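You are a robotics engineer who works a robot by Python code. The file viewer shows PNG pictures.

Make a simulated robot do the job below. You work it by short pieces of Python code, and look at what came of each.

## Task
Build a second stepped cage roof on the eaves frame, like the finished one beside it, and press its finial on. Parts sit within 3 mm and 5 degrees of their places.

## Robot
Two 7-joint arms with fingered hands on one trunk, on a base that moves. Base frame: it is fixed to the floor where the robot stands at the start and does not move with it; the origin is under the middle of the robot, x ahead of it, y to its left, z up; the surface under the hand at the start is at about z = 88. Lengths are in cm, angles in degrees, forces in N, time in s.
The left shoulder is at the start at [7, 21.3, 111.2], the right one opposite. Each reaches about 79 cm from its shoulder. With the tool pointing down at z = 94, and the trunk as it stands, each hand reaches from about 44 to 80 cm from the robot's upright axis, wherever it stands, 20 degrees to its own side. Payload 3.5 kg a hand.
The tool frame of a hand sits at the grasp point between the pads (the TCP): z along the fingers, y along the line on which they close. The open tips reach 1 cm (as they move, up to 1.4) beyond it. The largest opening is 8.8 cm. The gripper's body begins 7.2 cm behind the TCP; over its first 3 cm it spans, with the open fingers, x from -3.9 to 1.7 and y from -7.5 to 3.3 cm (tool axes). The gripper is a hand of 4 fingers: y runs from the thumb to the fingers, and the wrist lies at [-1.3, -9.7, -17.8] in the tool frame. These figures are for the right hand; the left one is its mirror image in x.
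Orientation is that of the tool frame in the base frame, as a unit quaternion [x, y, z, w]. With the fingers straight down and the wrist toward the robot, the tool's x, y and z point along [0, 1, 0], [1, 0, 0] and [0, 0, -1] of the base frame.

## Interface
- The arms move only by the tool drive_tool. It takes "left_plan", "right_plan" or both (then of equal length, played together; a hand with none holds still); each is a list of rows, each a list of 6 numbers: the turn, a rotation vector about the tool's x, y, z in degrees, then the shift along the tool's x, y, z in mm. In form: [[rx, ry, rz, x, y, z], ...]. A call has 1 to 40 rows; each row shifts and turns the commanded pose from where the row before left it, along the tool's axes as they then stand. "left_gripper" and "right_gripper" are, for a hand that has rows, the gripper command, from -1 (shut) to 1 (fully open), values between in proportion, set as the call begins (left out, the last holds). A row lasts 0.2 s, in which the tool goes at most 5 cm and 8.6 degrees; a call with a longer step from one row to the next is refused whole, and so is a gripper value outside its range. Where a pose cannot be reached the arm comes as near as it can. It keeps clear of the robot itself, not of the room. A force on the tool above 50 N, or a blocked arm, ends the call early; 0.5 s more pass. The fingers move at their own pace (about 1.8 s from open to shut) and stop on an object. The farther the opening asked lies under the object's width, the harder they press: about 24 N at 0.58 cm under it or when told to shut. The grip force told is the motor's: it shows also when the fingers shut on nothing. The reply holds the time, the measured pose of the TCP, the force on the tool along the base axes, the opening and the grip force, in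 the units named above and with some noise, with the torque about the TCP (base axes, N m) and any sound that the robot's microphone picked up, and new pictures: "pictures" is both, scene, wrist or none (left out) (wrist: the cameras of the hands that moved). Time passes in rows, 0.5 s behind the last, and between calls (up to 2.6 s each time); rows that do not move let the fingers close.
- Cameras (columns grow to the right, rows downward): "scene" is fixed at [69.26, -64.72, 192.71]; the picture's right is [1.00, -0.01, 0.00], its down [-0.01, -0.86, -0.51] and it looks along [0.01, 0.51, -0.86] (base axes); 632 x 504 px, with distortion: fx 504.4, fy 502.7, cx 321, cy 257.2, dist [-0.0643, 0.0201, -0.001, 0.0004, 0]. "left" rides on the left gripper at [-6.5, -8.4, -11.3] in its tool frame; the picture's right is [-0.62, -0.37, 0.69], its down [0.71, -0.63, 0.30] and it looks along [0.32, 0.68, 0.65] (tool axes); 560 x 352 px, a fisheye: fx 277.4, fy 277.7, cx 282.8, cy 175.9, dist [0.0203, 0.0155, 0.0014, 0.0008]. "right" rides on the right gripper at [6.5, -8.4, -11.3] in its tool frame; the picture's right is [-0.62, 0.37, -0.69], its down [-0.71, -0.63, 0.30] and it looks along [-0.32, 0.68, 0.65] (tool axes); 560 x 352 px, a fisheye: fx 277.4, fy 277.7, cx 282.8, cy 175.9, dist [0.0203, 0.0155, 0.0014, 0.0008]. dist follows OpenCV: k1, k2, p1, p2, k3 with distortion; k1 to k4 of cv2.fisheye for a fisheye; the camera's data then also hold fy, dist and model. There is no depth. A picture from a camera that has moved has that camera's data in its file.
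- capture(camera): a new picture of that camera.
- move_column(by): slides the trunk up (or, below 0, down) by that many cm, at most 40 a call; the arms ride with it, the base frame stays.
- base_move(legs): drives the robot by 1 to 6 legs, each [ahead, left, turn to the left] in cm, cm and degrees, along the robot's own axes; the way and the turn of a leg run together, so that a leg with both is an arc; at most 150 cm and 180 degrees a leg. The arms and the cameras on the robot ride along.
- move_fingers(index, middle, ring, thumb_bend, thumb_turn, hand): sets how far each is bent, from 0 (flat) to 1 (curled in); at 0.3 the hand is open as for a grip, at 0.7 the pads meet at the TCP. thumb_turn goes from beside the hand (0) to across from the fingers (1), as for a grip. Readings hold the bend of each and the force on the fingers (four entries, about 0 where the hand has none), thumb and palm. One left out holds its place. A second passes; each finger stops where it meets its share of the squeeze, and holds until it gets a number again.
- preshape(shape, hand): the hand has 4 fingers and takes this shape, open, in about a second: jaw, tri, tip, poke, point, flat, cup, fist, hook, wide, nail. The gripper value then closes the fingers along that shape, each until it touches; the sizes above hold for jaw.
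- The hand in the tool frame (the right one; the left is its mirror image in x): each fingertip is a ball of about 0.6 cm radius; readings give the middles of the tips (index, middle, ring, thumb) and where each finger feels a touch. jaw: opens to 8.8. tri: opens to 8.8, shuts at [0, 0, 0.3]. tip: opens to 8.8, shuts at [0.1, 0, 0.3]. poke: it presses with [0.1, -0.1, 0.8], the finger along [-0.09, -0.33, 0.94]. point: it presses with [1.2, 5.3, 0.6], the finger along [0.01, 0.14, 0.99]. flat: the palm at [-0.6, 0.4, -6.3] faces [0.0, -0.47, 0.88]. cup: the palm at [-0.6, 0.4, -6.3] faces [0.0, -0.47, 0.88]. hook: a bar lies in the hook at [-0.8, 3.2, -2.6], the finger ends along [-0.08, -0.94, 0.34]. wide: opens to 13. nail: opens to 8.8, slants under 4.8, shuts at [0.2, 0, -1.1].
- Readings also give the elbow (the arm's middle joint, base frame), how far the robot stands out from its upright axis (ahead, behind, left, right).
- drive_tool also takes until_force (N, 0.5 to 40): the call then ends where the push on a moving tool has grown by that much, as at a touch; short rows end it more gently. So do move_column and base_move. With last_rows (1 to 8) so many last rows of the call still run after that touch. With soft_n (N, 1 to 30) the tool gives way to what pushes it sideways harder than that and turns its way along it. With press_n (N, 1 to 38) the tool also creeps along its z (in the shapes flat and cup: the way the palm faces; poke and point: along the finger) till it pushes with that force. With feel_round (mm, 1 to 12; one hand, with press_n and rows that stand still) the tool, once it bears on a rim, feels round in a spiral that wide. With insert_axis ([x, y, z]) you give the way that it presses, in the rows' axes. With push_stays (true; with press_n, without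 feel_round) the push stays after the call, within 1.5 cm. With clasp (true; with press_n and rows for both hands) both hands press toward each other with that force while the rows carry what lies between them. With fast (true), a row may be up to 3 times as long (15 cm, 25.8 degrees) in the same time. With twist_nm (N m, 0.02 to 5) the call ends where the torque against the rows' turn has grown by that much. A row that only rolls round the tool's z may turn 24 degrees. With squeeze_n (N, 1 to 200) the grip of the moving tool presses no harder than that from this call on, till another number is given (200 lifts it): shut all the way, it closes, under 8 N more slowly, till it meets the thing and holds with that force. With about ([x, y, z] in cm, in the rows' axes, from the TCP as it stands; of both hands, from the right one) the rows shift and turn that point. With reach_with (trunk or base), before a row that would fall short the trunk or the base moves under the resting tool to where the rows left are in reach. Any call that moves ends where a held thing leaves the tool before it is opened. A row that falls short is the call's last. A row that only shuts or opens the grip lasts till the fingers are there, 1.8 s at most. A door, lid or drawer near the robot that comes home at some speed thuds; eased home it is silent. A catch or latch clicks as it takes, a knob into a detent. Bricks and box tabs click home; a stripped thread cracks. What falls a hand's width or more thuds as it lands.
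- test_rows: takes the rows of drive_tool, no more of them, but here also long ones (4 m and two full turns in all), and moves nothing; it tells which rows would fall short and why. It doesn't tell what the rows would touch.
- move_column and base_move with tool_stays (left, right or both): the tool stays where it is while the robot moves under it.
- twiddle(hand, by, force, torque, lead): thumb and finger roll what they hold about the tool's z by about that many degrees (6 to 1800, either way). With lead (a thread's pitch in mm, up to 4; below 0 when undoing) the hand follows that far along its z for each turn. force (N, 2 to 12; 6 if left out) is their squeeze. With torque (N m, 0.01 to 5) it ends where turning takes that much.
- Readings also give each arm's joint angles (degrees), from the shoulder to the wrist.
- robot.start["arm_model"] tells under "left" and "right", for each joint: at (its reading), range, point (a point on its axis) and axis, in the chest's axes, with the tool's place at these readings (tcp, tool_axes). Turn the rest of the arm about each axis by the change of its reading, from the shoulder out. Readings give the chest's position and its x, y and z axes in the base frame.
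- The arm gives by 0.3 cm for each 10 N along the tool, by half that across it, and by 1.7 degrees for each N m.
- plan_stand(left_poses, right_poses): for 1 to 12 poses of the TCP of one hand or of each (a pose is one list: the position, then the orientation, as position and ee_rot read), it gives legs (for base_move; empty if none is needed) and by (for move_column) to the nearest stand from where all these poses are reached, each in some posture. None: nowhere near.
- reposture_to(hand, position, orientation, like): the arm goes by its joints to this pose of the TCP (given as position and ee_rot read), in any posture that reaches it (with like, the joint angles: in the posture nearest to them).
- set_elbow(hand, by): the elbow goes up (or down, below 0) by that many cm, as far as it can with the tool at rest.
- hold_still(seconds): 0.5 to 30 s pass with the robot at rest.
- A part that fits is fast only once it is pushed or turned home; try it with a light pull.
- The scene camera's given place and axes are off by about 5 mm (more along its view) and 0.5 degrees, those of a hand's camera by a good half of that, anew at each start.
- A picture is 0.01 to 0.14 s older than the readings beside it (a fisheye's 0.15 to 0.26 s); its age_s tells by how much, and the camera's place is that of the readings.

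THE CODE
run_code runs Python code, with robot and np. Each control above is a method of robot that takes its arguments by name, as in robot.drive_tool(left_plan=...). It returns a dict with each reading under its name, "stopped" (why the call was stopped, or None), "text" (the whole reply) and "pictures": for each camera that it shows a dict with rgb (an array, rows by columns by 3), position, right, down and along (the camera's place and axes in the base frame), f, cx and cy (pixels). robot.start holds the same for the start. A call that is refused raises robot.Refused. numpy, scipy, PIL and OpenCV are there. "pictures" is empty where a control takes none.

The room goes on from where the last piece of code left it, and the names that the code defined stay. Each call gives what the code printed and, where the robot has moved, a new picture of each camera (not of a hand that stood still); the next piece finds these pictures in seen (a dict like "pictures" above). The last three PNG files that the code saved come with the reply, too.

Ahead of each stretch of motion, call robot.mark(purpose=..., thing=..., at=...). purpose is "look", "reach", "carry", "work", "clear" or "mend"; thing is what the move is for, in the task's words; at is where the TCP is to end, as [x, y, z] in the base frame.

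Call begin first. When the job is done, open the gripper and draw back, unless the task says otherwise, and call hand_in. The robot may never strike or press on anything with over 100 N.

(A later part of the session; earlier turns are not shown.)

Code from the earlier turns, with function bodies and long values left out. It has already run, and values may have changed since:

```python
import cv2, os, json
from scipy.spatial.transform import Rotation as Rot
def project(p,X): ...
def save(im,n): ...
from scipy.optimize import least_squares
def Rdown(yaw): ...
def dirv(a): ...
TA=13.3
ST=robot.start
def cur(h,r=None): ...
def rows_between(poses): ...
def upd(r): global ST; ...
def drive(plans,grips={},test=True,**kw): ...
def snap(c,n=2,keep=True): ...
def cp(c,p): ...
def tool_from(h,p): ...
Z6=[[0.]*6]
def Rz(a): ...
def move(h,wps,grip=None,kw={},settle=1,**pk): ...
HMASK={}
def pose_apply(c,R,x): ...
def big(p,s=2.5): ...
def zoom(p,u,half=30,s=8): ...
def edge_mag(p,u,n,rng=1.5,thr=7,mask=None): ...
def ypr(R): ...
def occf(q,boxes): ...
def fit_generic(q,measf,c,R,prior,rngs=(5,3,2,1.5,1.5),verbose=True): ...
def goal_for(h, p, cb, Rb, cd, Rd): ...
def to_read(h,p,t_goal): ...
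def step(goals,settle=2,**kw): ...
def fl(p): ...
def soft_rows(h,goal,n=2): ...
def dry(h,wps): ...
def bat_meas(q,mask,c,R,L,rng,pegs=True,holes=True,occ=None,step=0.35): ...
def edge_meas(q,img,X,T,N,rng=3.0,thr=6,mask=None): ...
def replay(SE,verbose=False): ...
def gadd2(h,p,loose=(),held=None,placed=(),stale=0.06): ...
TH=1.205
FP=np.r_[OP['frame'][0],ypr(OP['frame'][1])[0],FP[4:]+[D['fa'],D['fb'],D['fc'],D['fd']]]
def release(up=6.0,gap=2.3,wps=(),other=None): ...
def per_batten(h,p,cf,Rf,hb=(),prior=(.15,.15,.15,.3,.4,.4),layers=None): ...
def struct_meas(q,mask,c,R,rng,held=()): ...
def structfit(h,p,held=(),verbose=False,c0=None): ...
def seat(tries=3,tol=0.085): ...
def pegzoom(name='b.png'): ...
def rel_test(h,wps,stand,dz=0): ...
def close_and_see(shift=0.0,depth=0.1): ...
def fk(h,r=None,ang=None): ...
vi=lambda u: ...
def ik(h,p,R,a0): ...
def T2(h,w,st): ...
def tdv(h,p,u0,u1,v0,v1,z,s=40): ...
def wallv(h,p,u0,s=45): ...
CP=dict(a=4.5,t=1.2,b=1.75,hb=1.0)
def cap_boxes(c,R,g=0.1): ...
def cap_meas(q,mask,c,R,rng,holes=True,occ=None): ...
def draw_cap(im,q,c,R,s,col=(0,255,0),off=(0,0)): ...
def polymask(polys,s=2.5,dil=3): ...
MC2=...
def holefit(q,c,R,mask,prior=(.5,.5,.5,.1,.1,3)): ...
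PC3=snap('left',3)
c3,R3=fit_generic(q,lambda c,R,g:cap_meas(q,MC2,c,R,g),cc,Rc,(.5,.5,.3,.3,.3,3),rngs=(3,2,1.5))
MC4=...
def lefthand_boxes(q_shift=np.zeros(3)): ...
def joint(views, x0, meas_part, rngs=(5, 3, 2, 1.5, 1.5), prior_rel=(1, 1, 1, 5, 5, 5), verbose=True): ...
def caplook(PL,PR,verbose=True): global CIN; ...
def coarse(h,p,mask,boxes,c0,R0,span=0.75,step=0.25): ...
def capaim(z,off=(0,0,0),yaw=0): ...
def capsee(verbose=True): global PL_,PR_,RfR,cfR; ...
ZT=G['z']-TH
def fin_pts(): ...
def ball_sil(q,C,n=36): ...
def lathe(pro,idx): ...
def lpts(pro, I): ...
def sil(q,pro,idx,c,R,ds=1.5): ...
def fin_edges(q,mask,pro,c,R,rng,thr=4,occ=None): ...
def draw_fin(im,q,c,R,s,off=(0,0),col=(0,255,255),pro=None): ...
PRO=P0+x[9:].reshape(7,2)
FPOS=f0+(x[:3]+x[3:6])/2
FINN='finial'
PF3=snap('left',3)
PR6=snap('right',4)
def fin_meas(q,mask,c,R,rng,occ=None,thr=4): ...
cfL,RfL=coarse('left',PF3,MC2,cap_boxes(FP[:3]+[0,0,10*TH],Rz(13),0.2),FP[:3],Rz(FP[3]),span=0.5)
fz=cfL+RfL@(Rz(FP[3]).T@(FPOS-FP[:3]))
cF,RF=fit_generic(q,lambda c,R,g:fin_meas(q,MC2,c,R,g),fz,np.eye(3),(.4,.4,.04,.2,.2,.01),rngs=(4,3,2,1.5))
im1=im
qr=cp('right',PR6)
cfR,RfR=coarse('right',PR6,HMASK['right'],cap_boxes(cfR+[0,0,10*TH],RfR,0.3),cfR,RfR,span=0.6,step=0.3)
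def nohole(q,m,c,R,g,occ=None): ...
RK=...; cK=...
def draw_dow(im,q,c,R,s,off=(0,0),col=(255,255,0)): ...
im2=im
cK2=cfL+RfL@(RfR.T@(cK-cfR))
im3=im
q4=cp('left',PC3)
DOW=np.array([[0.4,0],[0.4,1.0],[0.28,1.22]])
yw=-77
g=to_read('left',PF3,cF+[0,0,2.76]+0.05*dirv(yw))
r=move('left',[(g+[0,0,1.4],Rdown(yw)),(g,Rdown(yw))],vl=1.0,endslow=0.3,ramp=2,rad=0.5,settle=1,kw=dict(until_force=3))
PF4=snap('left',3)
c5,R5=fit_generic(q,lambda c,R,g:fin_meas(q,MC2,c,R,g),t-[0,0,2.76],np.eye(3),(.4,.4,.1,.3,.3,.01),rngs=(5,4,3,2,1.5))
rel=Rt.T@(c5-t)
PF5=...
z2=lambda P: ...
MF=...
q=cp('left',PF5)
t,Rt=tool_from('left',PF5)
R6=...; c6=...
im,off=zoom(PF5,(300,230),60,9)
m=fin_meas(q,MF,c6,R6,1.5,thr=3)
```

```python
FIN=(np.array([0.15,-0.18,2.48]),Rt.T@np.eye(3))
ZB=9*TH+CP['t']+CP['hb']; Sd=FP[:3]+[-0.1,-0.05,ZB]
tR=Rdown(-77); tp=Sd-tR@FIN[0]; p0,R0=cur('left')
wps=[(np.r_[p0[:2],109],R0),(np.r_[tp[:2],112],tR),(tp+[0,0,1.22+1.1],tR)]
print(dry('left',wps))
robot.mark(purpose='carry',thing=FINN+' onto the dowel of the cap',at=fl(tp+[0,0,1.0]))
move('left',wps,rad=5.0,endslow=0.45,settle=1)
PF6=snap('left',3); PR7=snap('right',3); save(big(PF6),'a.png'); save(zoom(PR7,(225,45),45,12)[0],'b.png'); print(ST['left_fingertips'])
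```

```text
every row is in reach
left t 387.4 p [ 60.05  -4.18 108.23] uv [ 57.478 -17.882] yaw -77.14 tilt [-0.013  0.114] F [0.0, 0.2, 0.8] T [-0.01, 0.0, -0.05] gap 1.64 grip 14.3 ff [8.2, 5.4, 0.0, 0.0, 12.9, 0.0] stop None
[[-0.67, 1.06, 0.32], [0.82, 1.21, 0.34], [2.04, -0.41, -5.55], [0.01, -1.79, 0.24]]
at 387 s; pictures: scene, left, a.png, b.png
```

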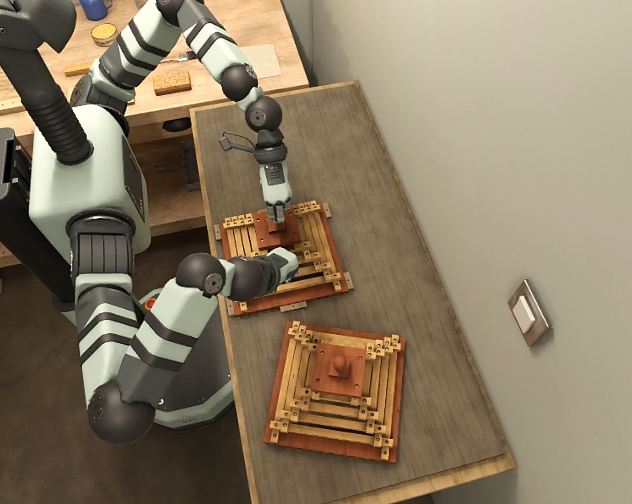

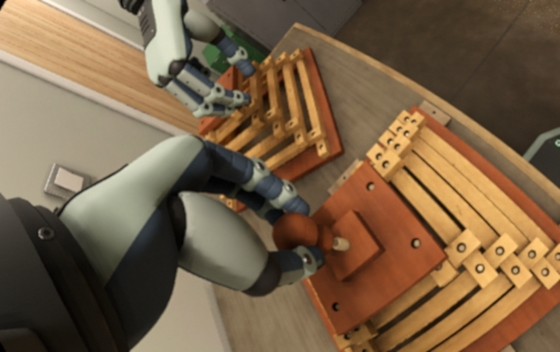

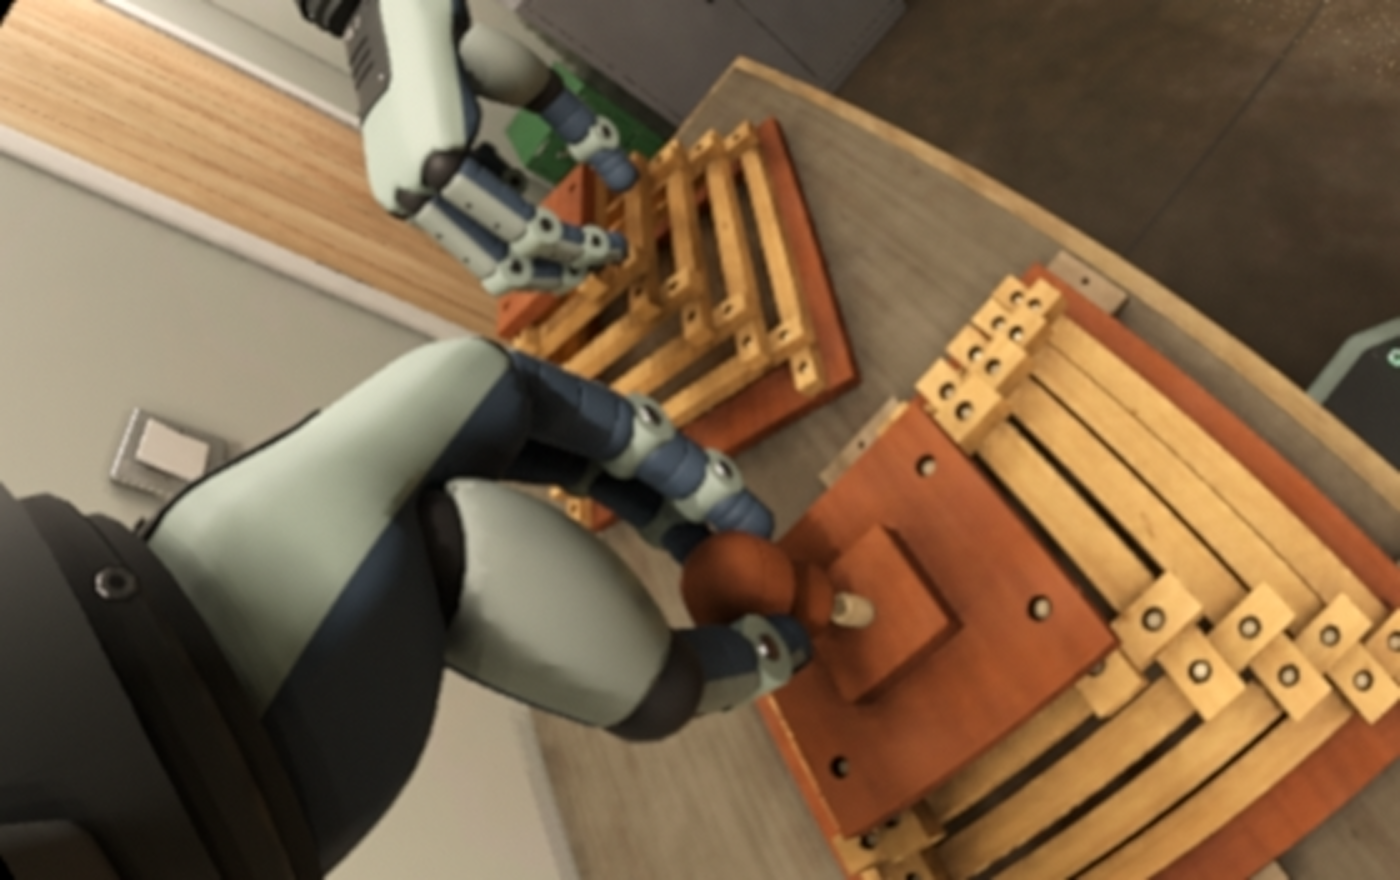

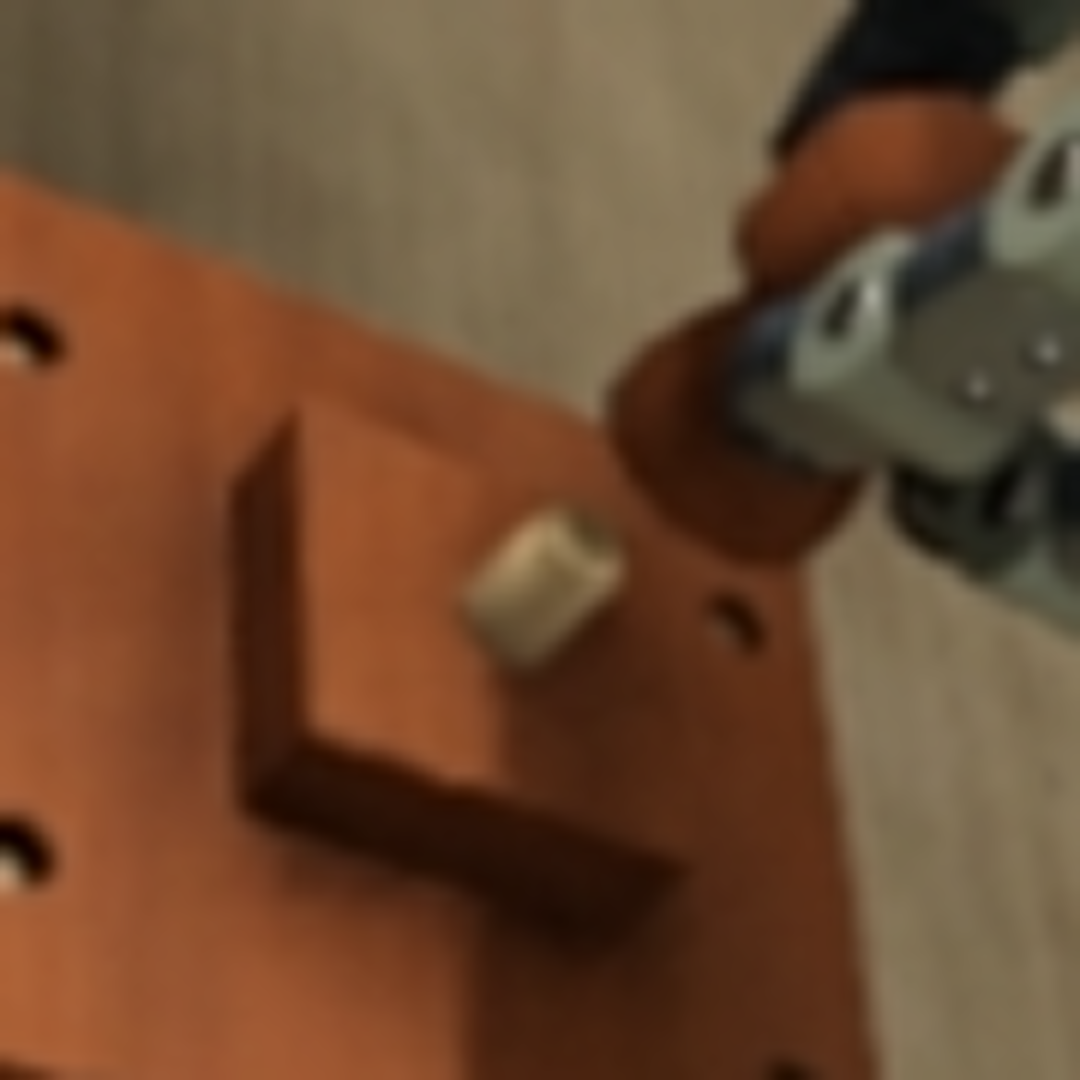

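```python
def pixmask(p,base=None,dil=2):
    f=cv2.GaussianBlur(p['f32'],(0,0),0.8); R_,G_,B_=f[...,0],f[...,1],f[...,2]
    m=(R_<G_*1.06+2)   # grey, green or blue: the hand
    return cv2.dilate(m.astype(np.uint8),np.ones((2*dil+1,2*dil+1),np.uint8))>0
def top_meas(q,mask,c,R,rng,occ=None,dow=True):
    m=cap_meas(q,mask,c,R,rng,False,occ); out=[m]
    if dow and rng<=3:
        I,u,n,_=sil(q,DOW,(0,2),c+R[:,2]*CP['hb'],R,1.2); X=lpts(DOW,I)+[0,0,CP['hb']]; ok,u2=edge_mag(q,u,n,min(rng,2),5,mask)
        if occ is not None: ok&=~occ(X@R.T+c)
        out.append([X[ok],u2[ok],n[ok],np.full(ok.sum(),0.8),np.full(ok.sum(),6)])
    return [np.concatenate(a) for a in zip(*out)]
def fin_box(c,R,g=0.15): return [(c+R[:,2]*1.8,R,np.array([1.0+g,1.0+g,1.8+g*0.5]))]
def finlook(PL,PR,verbose=True,dow=True,thr=3):
    global FIN,cfR,RfR
    t,Rt=tool_from('left',PL); qs=[cp('left',PL),cp('right',PR)]; f=(t+Rt@FIN[0],Rt@FIN[1])
    mL=MF|MC4&(np.arange(560)[None]<275)|HMASK['left']&(np.arange(560)[None]<270); masks=[mL,pixmask(PR,dil=1)]
    cfL,RfL=coarse('left',PL,HMASK['left']|MF,cap_boxes(FP[:3]+[0,0,10*TH],Rz(13),0.3),FP[:3],Rz(FP[3]),span=0.3,step=0.3)
    cfR,RfR=coarse('right',PR,HMASK['right'],cap_boxes(cfR+[0,0,10*TH],RfR,0.3)+lefthand_boxes(),cfR,RfR,span=0.6,step=0.3)
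    K=[(a+A@[0,0,9*TH+CP['t']],A) for a,A in ((cfL,RfL),(cfR,RfR))]
    f=fit_generic(qs[0],lambda c,R,g:fin_meas(qs[0],mL,c,R,g,thr=thr),*f,(.2,.2,.08,3,3,.01),rngs=(3,2,1.5),verbose=False)
    x0=(K[0][1].T@(f[0]-K[0][0]),K[0][1].T@f[1]); x=np.zeros(18); pri=np.r_[np.tile((.1,.1,.04,.25,.25,1.),2),.3,.3,.3,5,5,.01]
    def poses(x,i):
        a,A=pose_apply(*K[i],x[6*i:6*i+6]); cl,Rl=pose_apply(*x0,x[12:]); return a,A,a+A@cl,A@Rl
    for rng in (3,3,2,1.5,1.5):
        ms=[]
        for i in range(2):
            a,A,c,R=poses(x,i); ms.append((top_meas(qs[i],masks[i],a,A,rng,occf(qs[i],fin_box(c,R)),dow),fin_meas(qs[i],masks[i],c,R,rng,thr=thr)))
        def res(x,parts=False):
            o=[]
            for i in range(2):
                a,A,c,R=poses(x,i)
                for m,(b,Bq) in zip(ms[i],((a,A),(c,R))): o.append(((project(qs[i],m[0]@Bq.T+b)-m[1])*m[2]).sum(1)*(1 if parts else m[3]/0.25))
            return o if parts else np.concatenate(o)
        ff=max(1,rng/1.5); so=least_squares(lambda x:np.r_[(lambda r:np.sign(r)*ff*np.sqrt(np.log1p((r/ff)**2)))(res(x)),x/pri],x); x=so.x
    if verbose:
        for r,m in zip(res(x,True),[m for mm in ms for m in mm]): print('   ',' '.join('k%d:n%d %.2f/%.2f'%(k,(m[4]==k).sum(),-np.median(r[m[4]==k]),np.median(np.abs(r[m[4]==k]))) for k in np.unique(m[4])))
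        print('   sd',np.sqrt(np.diag(np.linalg.inv(so.jac.T@so.jac)))[12:])
    rel=pose_apply(*x0,x[12:]); ps=[poses(x,i) for i in range(2)]; FIN=(Rt.T@(ps[0][2]-t),Rt.T@ps[0][3])
    print('left only',x0[0]-[0,0,CP['hb']],'| foot over block',rel[0]-[0,0,CP['hb']],'tilt',np.degrees(rel[1][:2,2]),'| in hand',FIN[0],np.degrees(FIN[1][:2,2]))
    FF.update(p=PL,rel=rel,ps=ps); out=[]
    for i,p in enumerate((PL,PR)):
        a,A,c,R=ps[i]; hf,s=(45,10) if i==0 else (30,15); im,off=zoom(p,project(qs[i],c)[0],hf,s); draw_cap(im,qs[i],a,A,s,(0,255,0),off); draw_dow(im,qs[i],a,A,s,off); draw_fin(im,qs[i],c,R,s,off)
        for m in ms[i]:
            for u in m[1]: cv2.circle(im,tuple(int(z) for z in (u-off+0.5)*s),2,(255,255,255),-1)
        out.append(im)
    save(np.hstack(out),'b.png')
FF={}
finlook(PF6,PR7)
```

```text
k0:n16 -0.22/0.25 k1:n23 0.01/0.08 k3:n24 0.17/0.17 k6:n25 -0.46/0.46
    k0:n22 -0.21/0.41 k1:n48 -0.12/0.23
    k0:n41 -0.20/0.20 k1:n52 -0.00/0.09 k3:n24 -0.17/0.17 k6:n34 0.19/0.25
    k0:n30 0.03/0.09 k1:n22 -0.05/0.12
   sd [0.009 0.014 0.013 0.391 0.247 0.01 ]
left only [ 0.413 -0.338  2.193] | foot over block [ 0.293 -0.126  2.418] tilt [-1.693  0.49 ] | in hand [ 0.25  -0.224  2.391] [-2.388  0.061]
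at 387 s; pictures: b.png
```

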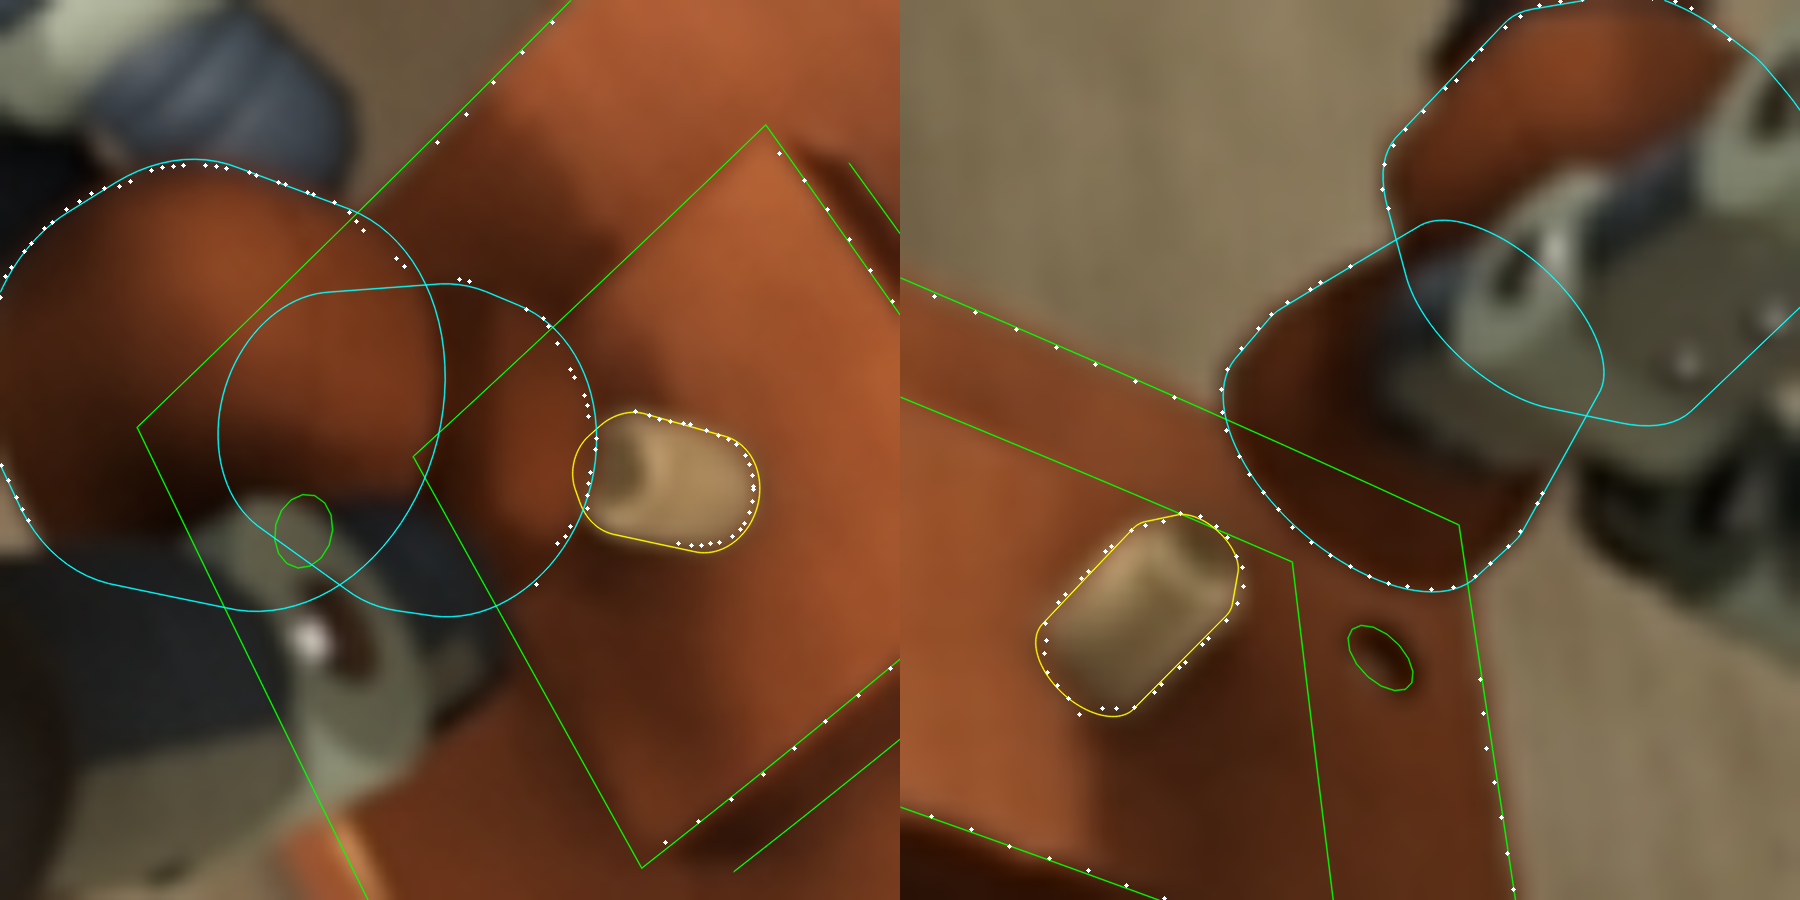

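```python
def finaim(z,k=0.6,off=(0,0,0)):
    a,A,c,R=FF['ps'][0]; ax=R[:,2]; rv=np.cross(ax,A[:,2])*k
    return goal_for('left',FF['p'],c,R,a+A@(np.array([0,0,CP['hb']+z])+off),Rot.from_rotvec(rv).as_matrix()@R)
step(soft_rows('left',finaim(1.6,0.7)),settle=1)
PF7=snap('left',3); PR8=snap('right',3); finlook(PF7,PR8)
```

```text
left t 388.0 p [ 59.72  -4.07 107.46] uv [ 57.182 -17.699] yaw -77.15 tilt [ 0.356 -1.113] F [0.3, -0.3, 0.4] T [-0.03, -0.05, 0.02] gap 1.59 grip 14.5 ff [8.5, 4.7, 0.0, 0.1, 12.5, 0.0] stop None
    k0:n15 -0.14/0.18 k1:n24 0.02/0.08 k3:n24 -0.17/0.18 k6:n11 0.04/0.29
    k0:n18 0.00/0.16 k1:n50 -0.15/0.25
    k0:n40 -0.18/0.18 k1:n52 -0.01/0.11 k3:n24 -0.06/0.10 k6:n25 0.07/0.16
    k0:n26 0.10/0.13 k1:n22 -0.07/0.28
   sd [0.01  0.016 0.013 0.435 0.281 0.01 ]
left only [ 0.101 -0.158  1.765] | foot over block [0.035 0.002 2.002] tilt [-1.517  0.093] | in hand [ 0.29  -0.225  2.383] [-3.312 -0.226]
at 388 s; pictures: scene, left, b.png
```

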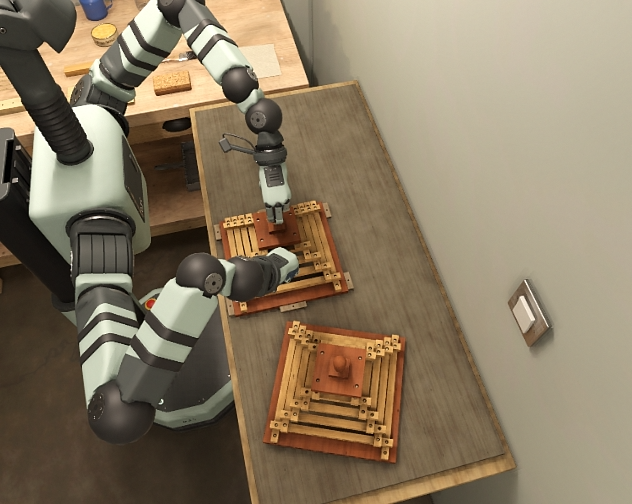

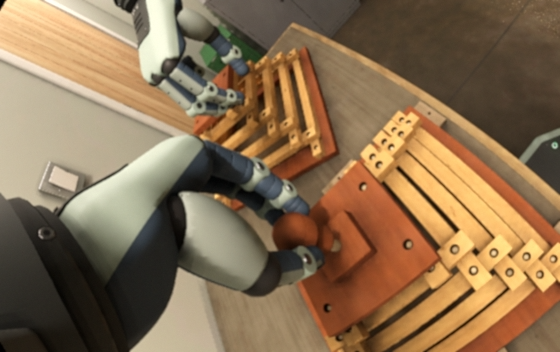

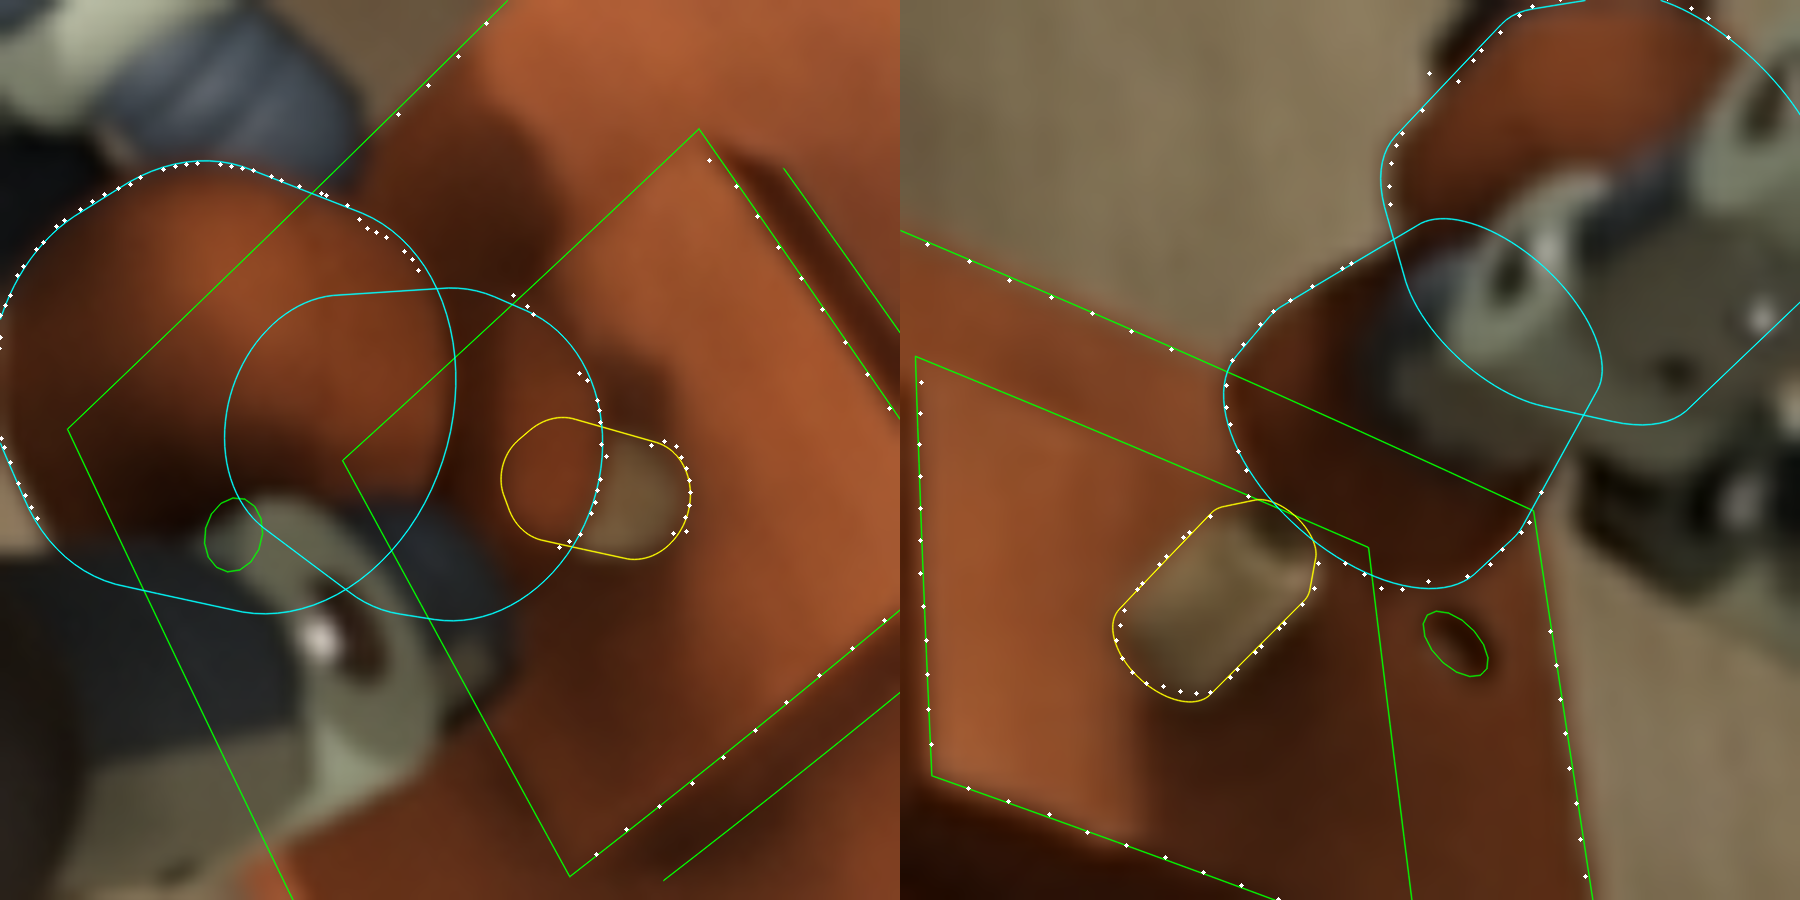

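```python
r=step([finaim(z,0.4) for z in (1.65,1.35,1.1,0.85,0.6,0.35,0.1,-0.05)],settle=1,until_force=5)
print(r['text'][:200], [l for l in r['text'].split('\n') if 'sound' in l or 'click' in l])
PF8=snap('left',3); PR9=snap('right',3); finlook(PF8,PR9,dow=False)
```

```text
left t 389.4 p [ 59.57  -4.11 106.9 ] uv [ 57.027 -17.704] yaw -77.26 tilt [ 0.406 -1.569] F [0.6, -0.1, 0.7] T [-0.01, -0.01, -0.03] gap 1.57 grip 13.7 ff [8.3, 4.9, 0.0, 0.0, 12.4, 0.0] stop stopped in row 4 (left hand): the force on the tool changed by as much as was asked; the commanded pose now lies on the row's line, as far along as the tool got
clock: 389.4
left_position: [59.57, -4.11, 106.9]
left_ee_rot: [0.994, 0.111, -0.014, -0.002]
left_wrist_force: [0.6, -0.1, 0.7]
left_ft_torque: [-0.01, -0.01, -0.03]
left_finger_gap: 1.57
left_grasp_ []
    k0:n13 -0.22/0.36 k1:n25 -0.04/0.08 k3:n23 -0.03/0.10
    k0:n22 0.17/0.36 k1:n49 -0.07/0.18
    k0:n36 -0.18/0.18 k1:n48 -0.01/0.07 k3:n19 -0.18/0.18
    k0:n25 -0.02/0.14 k1:n22 -0.02/0.11
   sd [0.011 0.013 0.012 0.384 0.302 0.01 ]
left only [-0.071 -0.223  0.879] | foot over block [-0.067 -0.101  1.071] tilt [0.973 2.238] | in hand [ 0.215 -0.096  2.424] [-1.639 -2.715]
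at 389 s; pictures: scene, left, b.png
```

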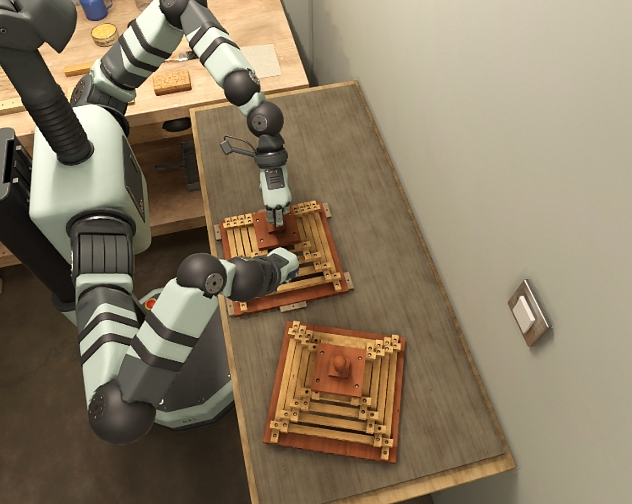

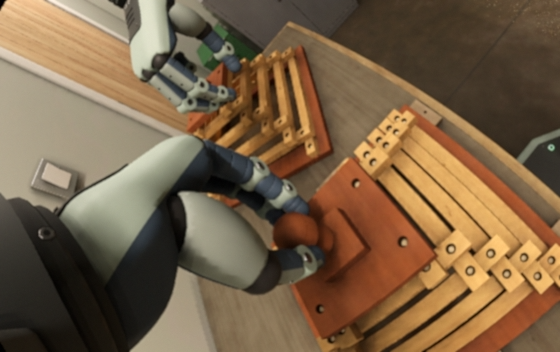

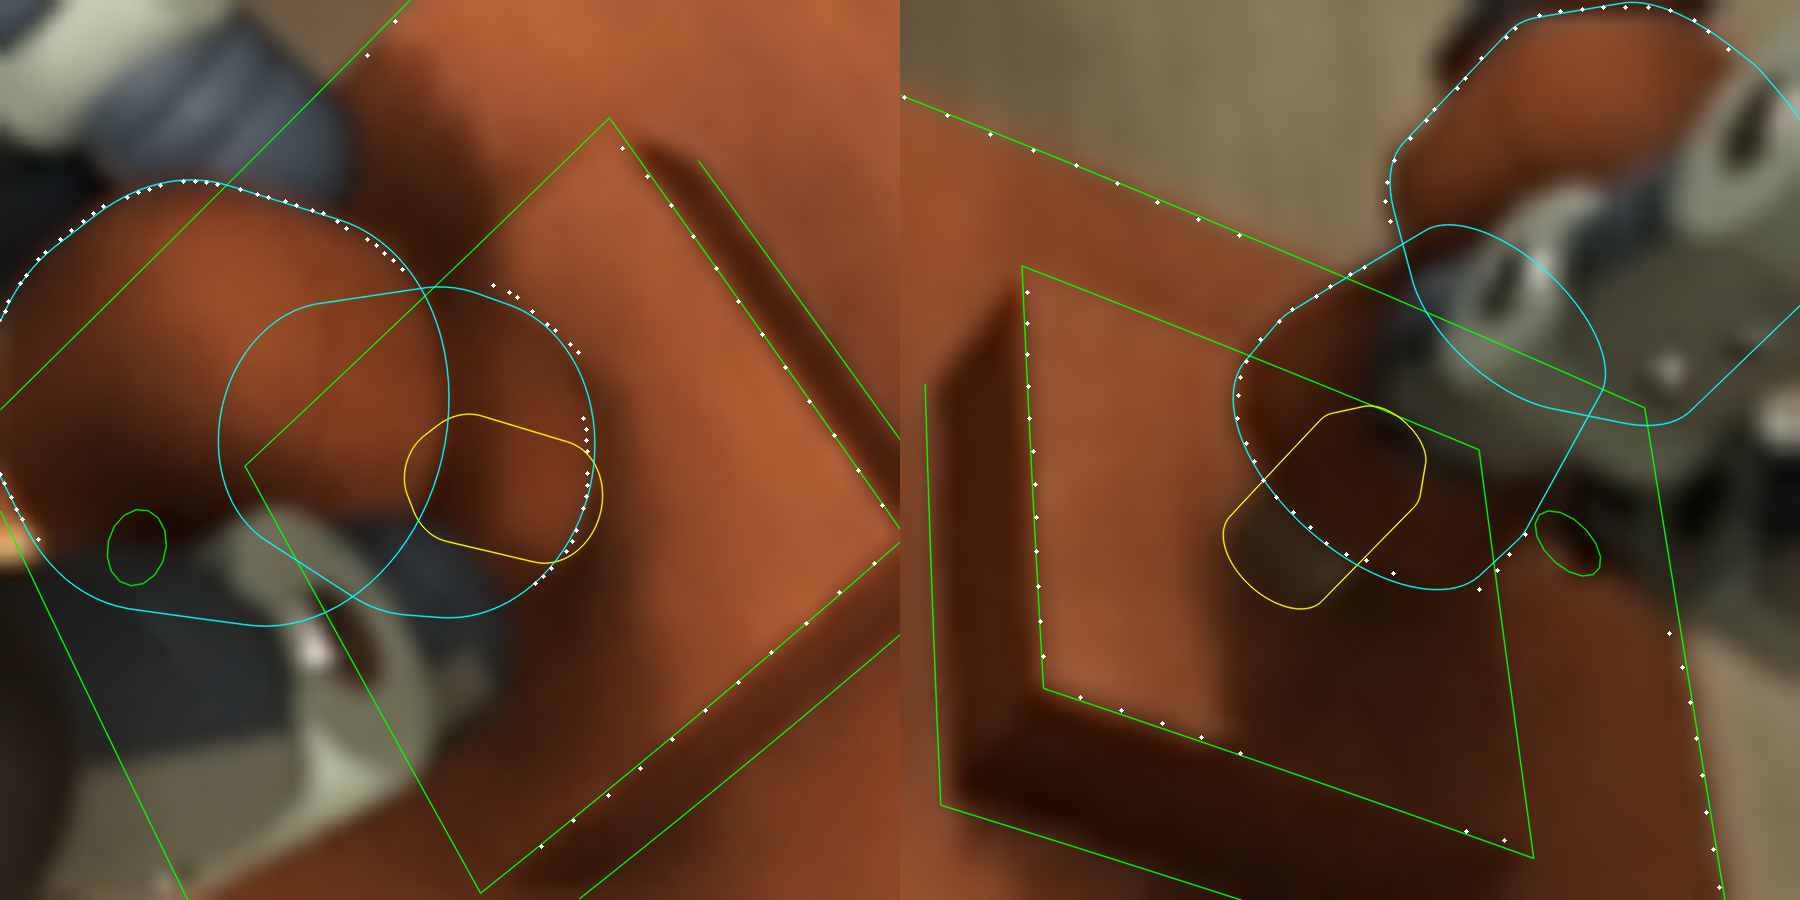

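```python
a,A,c,R=FF['ps'][0]; p0,R0=cur('left')
robot.mark(purpose='work',thing=FINN+': press it home on the dowel',at=fl(p0-[0,0,1.07]))
lat=A@np.array([-0.03,-0.07,0])
r=drive({'left':rows_between([cur('left')]+[(p0+lat-[0,0,z],R0) for z in (0.1,0.3,0.5,0.7,0.9,1.1,1.3,1.5)])+Z6},{'left':-1},until_force=15,squeeze_n=20)
print([l for l in r['text'].split('\n') if 'sound' in l or 'click' in l or 'heard' in l], ST['left_fingertips'])
PF9=snap('left',3); PR10=snap('right',3); finlook(PF9,PR10,dow=False)
```

```text
left t 391.4 p [ 59.76  -4.03 105.7 ] uv [ 57.23 -17.67] yaw -77.14 tilt [ 0.154 -1.366] F [2.7, 1.1, 7.1] T [0.01, 0.03, -0.02] gap 1.41 grip 20.3 ff [11.4, 9.0, 0.1, 0.1, 19.0, 0.0] stop None
['heard: snap'] [[-0.86, 1.04, 0.36], [0.81, 1.21, 0.22], [2.13, -0.31, -5.51], [0.19, -1.74, 0.2]]
    k0:n24 -0.11/0.15 k1:n25 -0.02/0.08 k3:n19 -0.16/0.22
    k0:n28 0.09/0.12 k1:n47 -0.07/0.22
    k0:n31 -0.35/0.35 k1:n48 -0.01/0.07 k3:n17 -0.03/0.07
    k0:n19 -0.10/0.17 k1:n20 0.14/0.20
   sd [0.01  0.012 0.011 0.322 0.274 0.01 ]
left only [-0.017 -0.13  -0.212] | foot over block [-0.023 -0.006  0.022] tilt [-0.657  0.568] | in hand [ 0.181 -0.132  2.364] [-2.632 -0.803]
at 391 s; pictures: scene, left, b.png
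```

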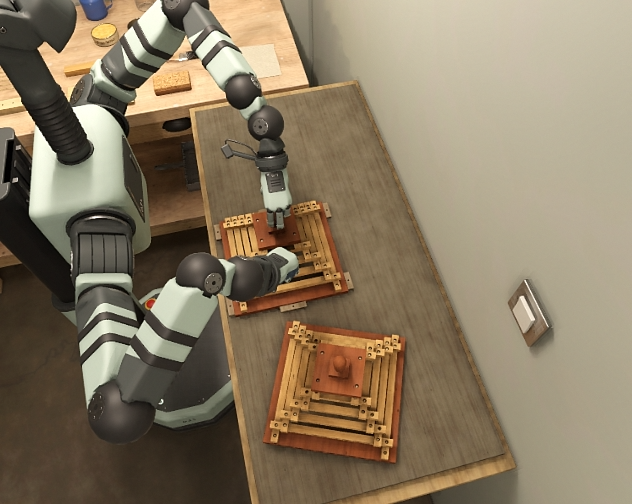

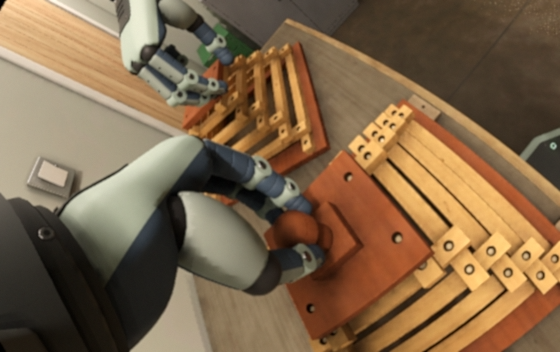

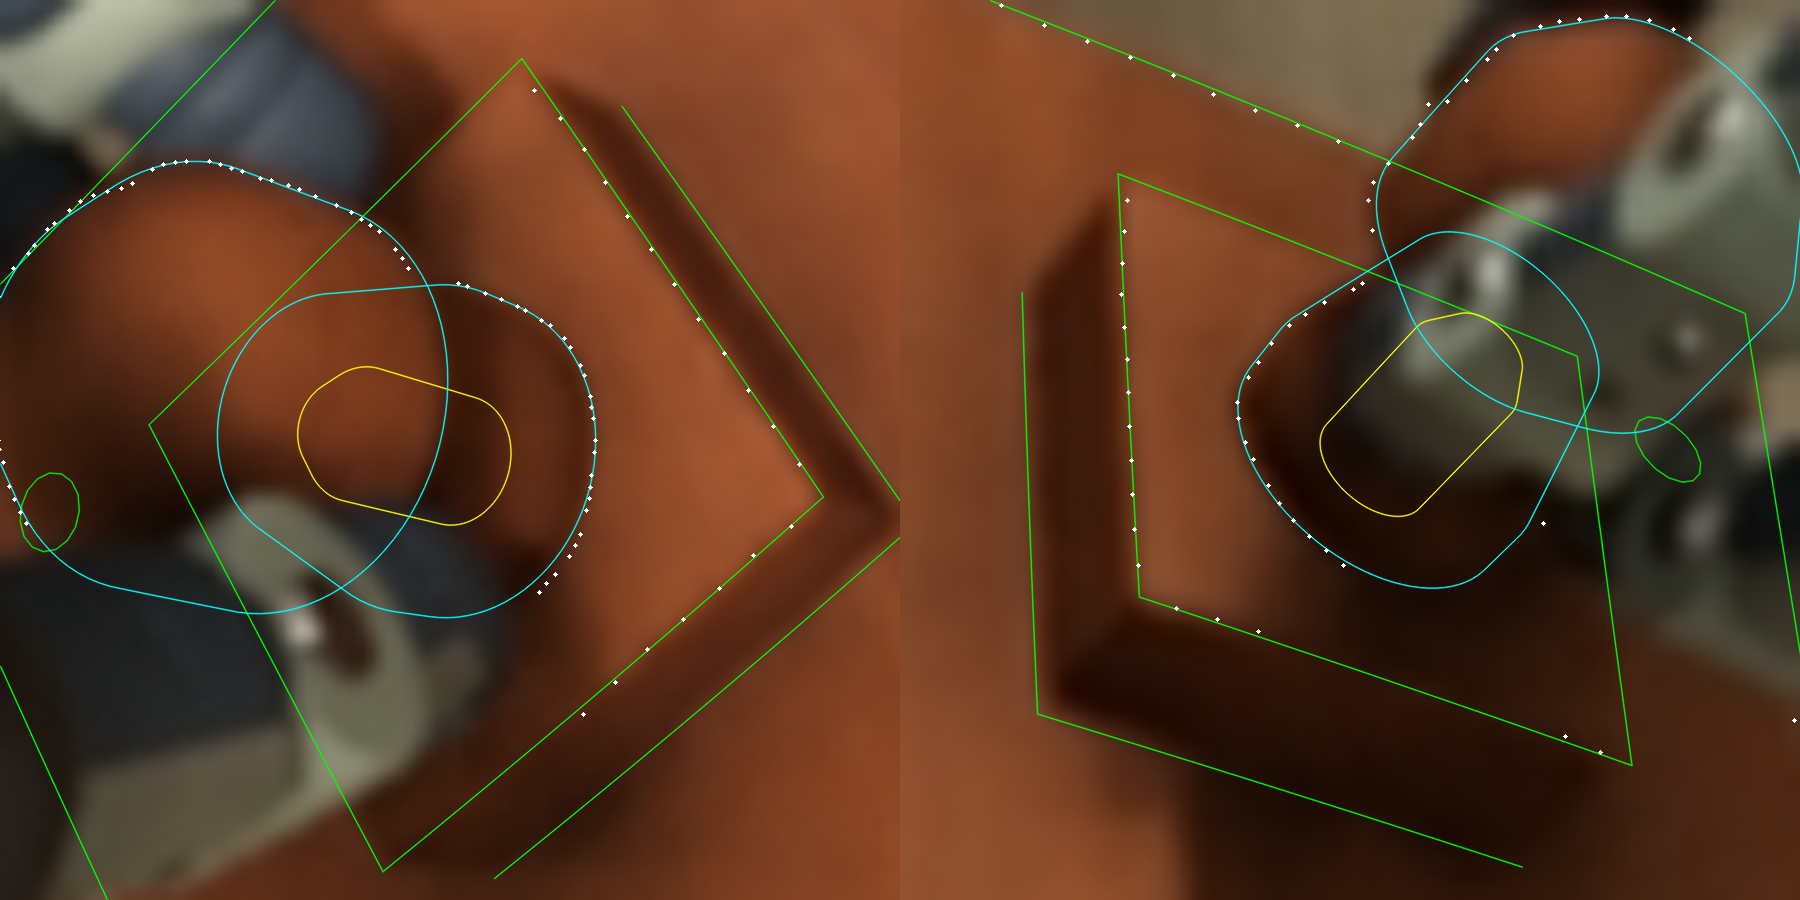

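```python
def layerfit(views,verbose=True):
    # views: (hand, pic, mask, boxes, cf, Rf); unknown: camera poses, per-layer x,y,yaw (1..10), pitch
    n=len(views); qs=[cp(v[0],v[1]) for v in views]; x=np.zeros(6*n+31); data=[]
    for v,q in zip(views,qs):
        cf,Rf=v[4],v[5]; ck=cf+Rf@[0,0,9*TH+CP['t']]
        m=struct_meas(q,v[2],cf,Rf,2.0,cap_boxes(ck,Rf,0.3)+v[3]); kp=(m[4]!=6)&(m[4]!=8); m=[a[kp] for a in m]
        lay=np.round(m[0][:,2]/TH).astype(int).clip(0,9); w=np.ones(len(lay))
        mc=cap_meas(q,v[2],ck,Rf,3,False,occf(q,v[3]+fin_box(ck+Rf@[0,0,1.2],Rf)))
        data.append((np.r_[m[0],mc[0]+[0,0,9*TH+CP['t']]],np.r_[m[1],mc[1]],np.r_[m[2],mc[2]],np.r_[lay,np.full(len(mc[0]),10)]))
    def res(x):
        L=np.r_[[[0,0,0]],x[6*n:6*n+30].reshape(10,3)]; o=[]
        for i,(X,u,nn,lay) in enumerate(data):
            c,R=pose_apply(views[i][4],views[i][5],x[6*i:6*i+6]); a=np.radians(L[lay,2])
            Y=X+np.stack([L[lay,0]-a*X[:,1],L[lay,1]+a*X[:,0],lay*x[-1]],1); o.append(((project(qs[i],Y@R.T+c)-u)*nn).sum(1)/0.3)
        r=np.concatenate(o)
        return np.r_[np.sign(r)*np.sqrt(np.log1p(r*r)),x[:6*n]/np.tile((.4,.4,.4,.4,.4,1),n),(np.diff(L,axis=0)/[.05,.05,.3]).ravel(),x[-1]/0.004]
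    so=least_squares(res,x); x=so.x; L=x[6*n:6*n+30].reshape(10,3); sd=np.sqrt(np.diag(np.linalg.inv(so.jac.T@so.jac)))
    if verbose:
        print('u  ',L[:,0].round(2),'\nv  ',L[:,1].round(2),'\nyaw',L[:,2].round(2),'pitch',x[-1].round(4),'sd top',sd[-4:-1].round(3),[np.bincount(d[3]).tolist() for d in data])
        print('   frame poses',[(pose_apply(views[i][4],views[i][5],x[6*i:6*i+6])[0]-FP[:3],ypr(pose_apply(views[i][4],views[i][5],x[6*i:6*i+6])[1])) for i in range(n)])
    return L
def mkview(h,p,mask,boxes,c0=None,R0=None):
    c0=FP[:3] if c0 is None else c0; R0=Rz(FP[3]) if R0 is None else R0
    c,R=coarse(h,p,mask,cap_boxes(c0+[0,0,10*TH],R0,0.3)+boxes,c0,R0,span=0.6,step=0.3); return (h,p,mask,boxes,c,R)
VL=mkview('left',PF9,HMASK['left']|MF,[]); VR=mkview('right',PR10,HMASK['right'],lefthand_boxes(),cfR,RfR)
print('now'); layerfit([VL,VR])
print('before the finial'); VL0=mkview('left',PF6,HMASK['left']|MF,[]); VR0=mkview('right',PR6,HMASK['right'],[],cfR,RfR); VL1=mkview('left',PF3,MC2,[]); layerfit([VL0,VR0]); layerfit([VL0,VR0,VL1])
print(upd(robot.hold_still(seconds=0.5))['left_mean force']) if False else None
```

```text
now
u   [-0.01 -0.03 -0.06 -0.09 -0.12 -0.15 -0.2  -0.18 -0.23 -0.25] 
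v   [0.02 0.05 0.07 0.08 0.05 0.07 0.08 0.1  0.1  0.06] 
yaw [-0.09 -0.01 -0.1  -0.04 -0.01 -0.04 -0.08 -0.11  0.04 -0.04] pitch -0.0115 sd top [0.013 0.016 0.087] [[40, 49, 27, 46, 54, 70, 41, 31, 20, 5, 65], [101, 64, 80, 56, 77, 52, 66, 65, 34, 13, 81]]
   frame poses [(array([-0.001, -0.087,  0.102]), array([12.935,  0.003,  0.161])), (array([-0.134,  0.23 ,  0.154]), array([13.062,  0.006,  0.011]))]
before the finial
u   [-0.02 -0.04 -0.06 -0.09 -0.12 -0.15 -0.16 -0.15 -0.17 -0.16] 
v   [0.01 0.05 0.06 0.08 0.05 0.07 0.07 0.08 0.07 0.08] 
yaw [-0.08 -0.02 -0.16  0.01 -0.01  0.   -0.26 -0.31 -0.55 -0.96] pitch -0.0132 sd top [0.013 0.015 0.089] [[51, 49, 31, 46, 65, 70, 44, 41, 20, 4, 55], [102, 62, 78, 56, 81, 53, 67, 67, 34, 16, 113]]
   frame poses [(array([-0.046, -0.04 , -0.031]), array([13.005,  0.106,  0.254])), (array([-0.083,  0.227,  0.15 ]), array([13.047,  0.133,  0.013]))]
u   [-0.01 -0.04 -0.07 -0.1  -0.13 -0.15 -0.17 -0.15 -0.17 -0.16] 
v   [-0.01  0.03  0.04  0.06  0.03  0.04  0.04  0.06  0.04  0.05] 
yaw [-0.07  0.   -0.11  0.06  0.01  0.03 -0.24 -0.28 -0.53 -0.93] pitch -0.0151 sd top [0.01  0.012 0.084] [[51, 49, 31, 46, 65, 70, 44, 41, 20, 4, 55], [102, 62, 78, 56, 81, 53, 67, 67, 34, 16, 113], [94, 62, 33, 64, 20, 39, 15, 9, 0, 0, 93]]
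   frame poses [(array([-0.051, -0.02 , -0.024]), array([12.977,  0.146,  0.243])), (array([-0.087,  0.236,  0.167]), array([13.011,  0.17 , -0.043])), (array([ 0.086,  0.022, -0.183]), array([13.022,  0.026,  0.15 ]))]
at 391 s; pictures: none, as the robot has not moved
```

```python
p0,R0=cur('left'); d=0.27*dirv(TA)-0.05*dirv(TA+90)+[0,0,0.12]
robot.mark(purpose='work',thing='roof top: centre it over the eaves frame within the pegs\' play',at=fl(p0+d))
r=drive({'left':rows_between([cur('left'),(p0+0.5*d,R0),(p0+d,R0)])+Z6*2},until_force=7); print(r.get('left_mean force'))
PF10=snap('left',3); PR11=snap('right',3)
VL=mkview('left',PF10,HMASK['left']|MF,[]); VR=mkview('right',PR11,HMASK['right'],lefthand_boxes(),cfR,RfR); layerfit([VL,VR]); finlook(PF10,PR11,verbose=False,dow=False)
```

```text
left t 392.7 p [ 59.86  -4.   105.58] uv [ 57.334 -17.663] yaw -77.26 tilt [ 0.406 -1.569] F [0.4, 2.0, 5.3] T [0.0, 0.0, 0.04] gap 1.36 grip 19.7 ff [10.2, 8.7, 0.1, 0.0, 18.5, 0.0] stop None
[1.13, 1.15, 4.22]
u   [-0.   -0.02 -0.03 -0.06 -0.08 -0.11 -0.15 -0.13 -0.18 -0.18] 
v   [0.02 0.06 0.07 0.1  0.07 0.1  0.12 0.14 0.15 0.11] 
yaw [-0.06 -0.03 -0.12 -0.06  0.   -0.02 -0.03 -0.14  0.09 -0.06] pitch -0.014 sd top [0.013 0.016 0.086] [[40, 49, 27, 43, 56, 70, 42, 35, 19, 5, 66], [101, 61, 78, 56, 77, 53, 66, 64, 35, 13, 80]]
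   frame poses [(array([-0.004, -0.114,  0.192]), array([12.906, -0.339,  0.292])), (array([-0.087,  0.25 ,  0.138]), array([13.011, -0.163,  0.163]))]
left only [-0.032 -0.091 -0.155] | foot over block [-0.03   0.013 -0.002] tilt [0.998 0.634] | in hand [ 0.084 -0.162  2.359] [-1.689 -0.846]
at 393 s; pictures: scene, b.png
```

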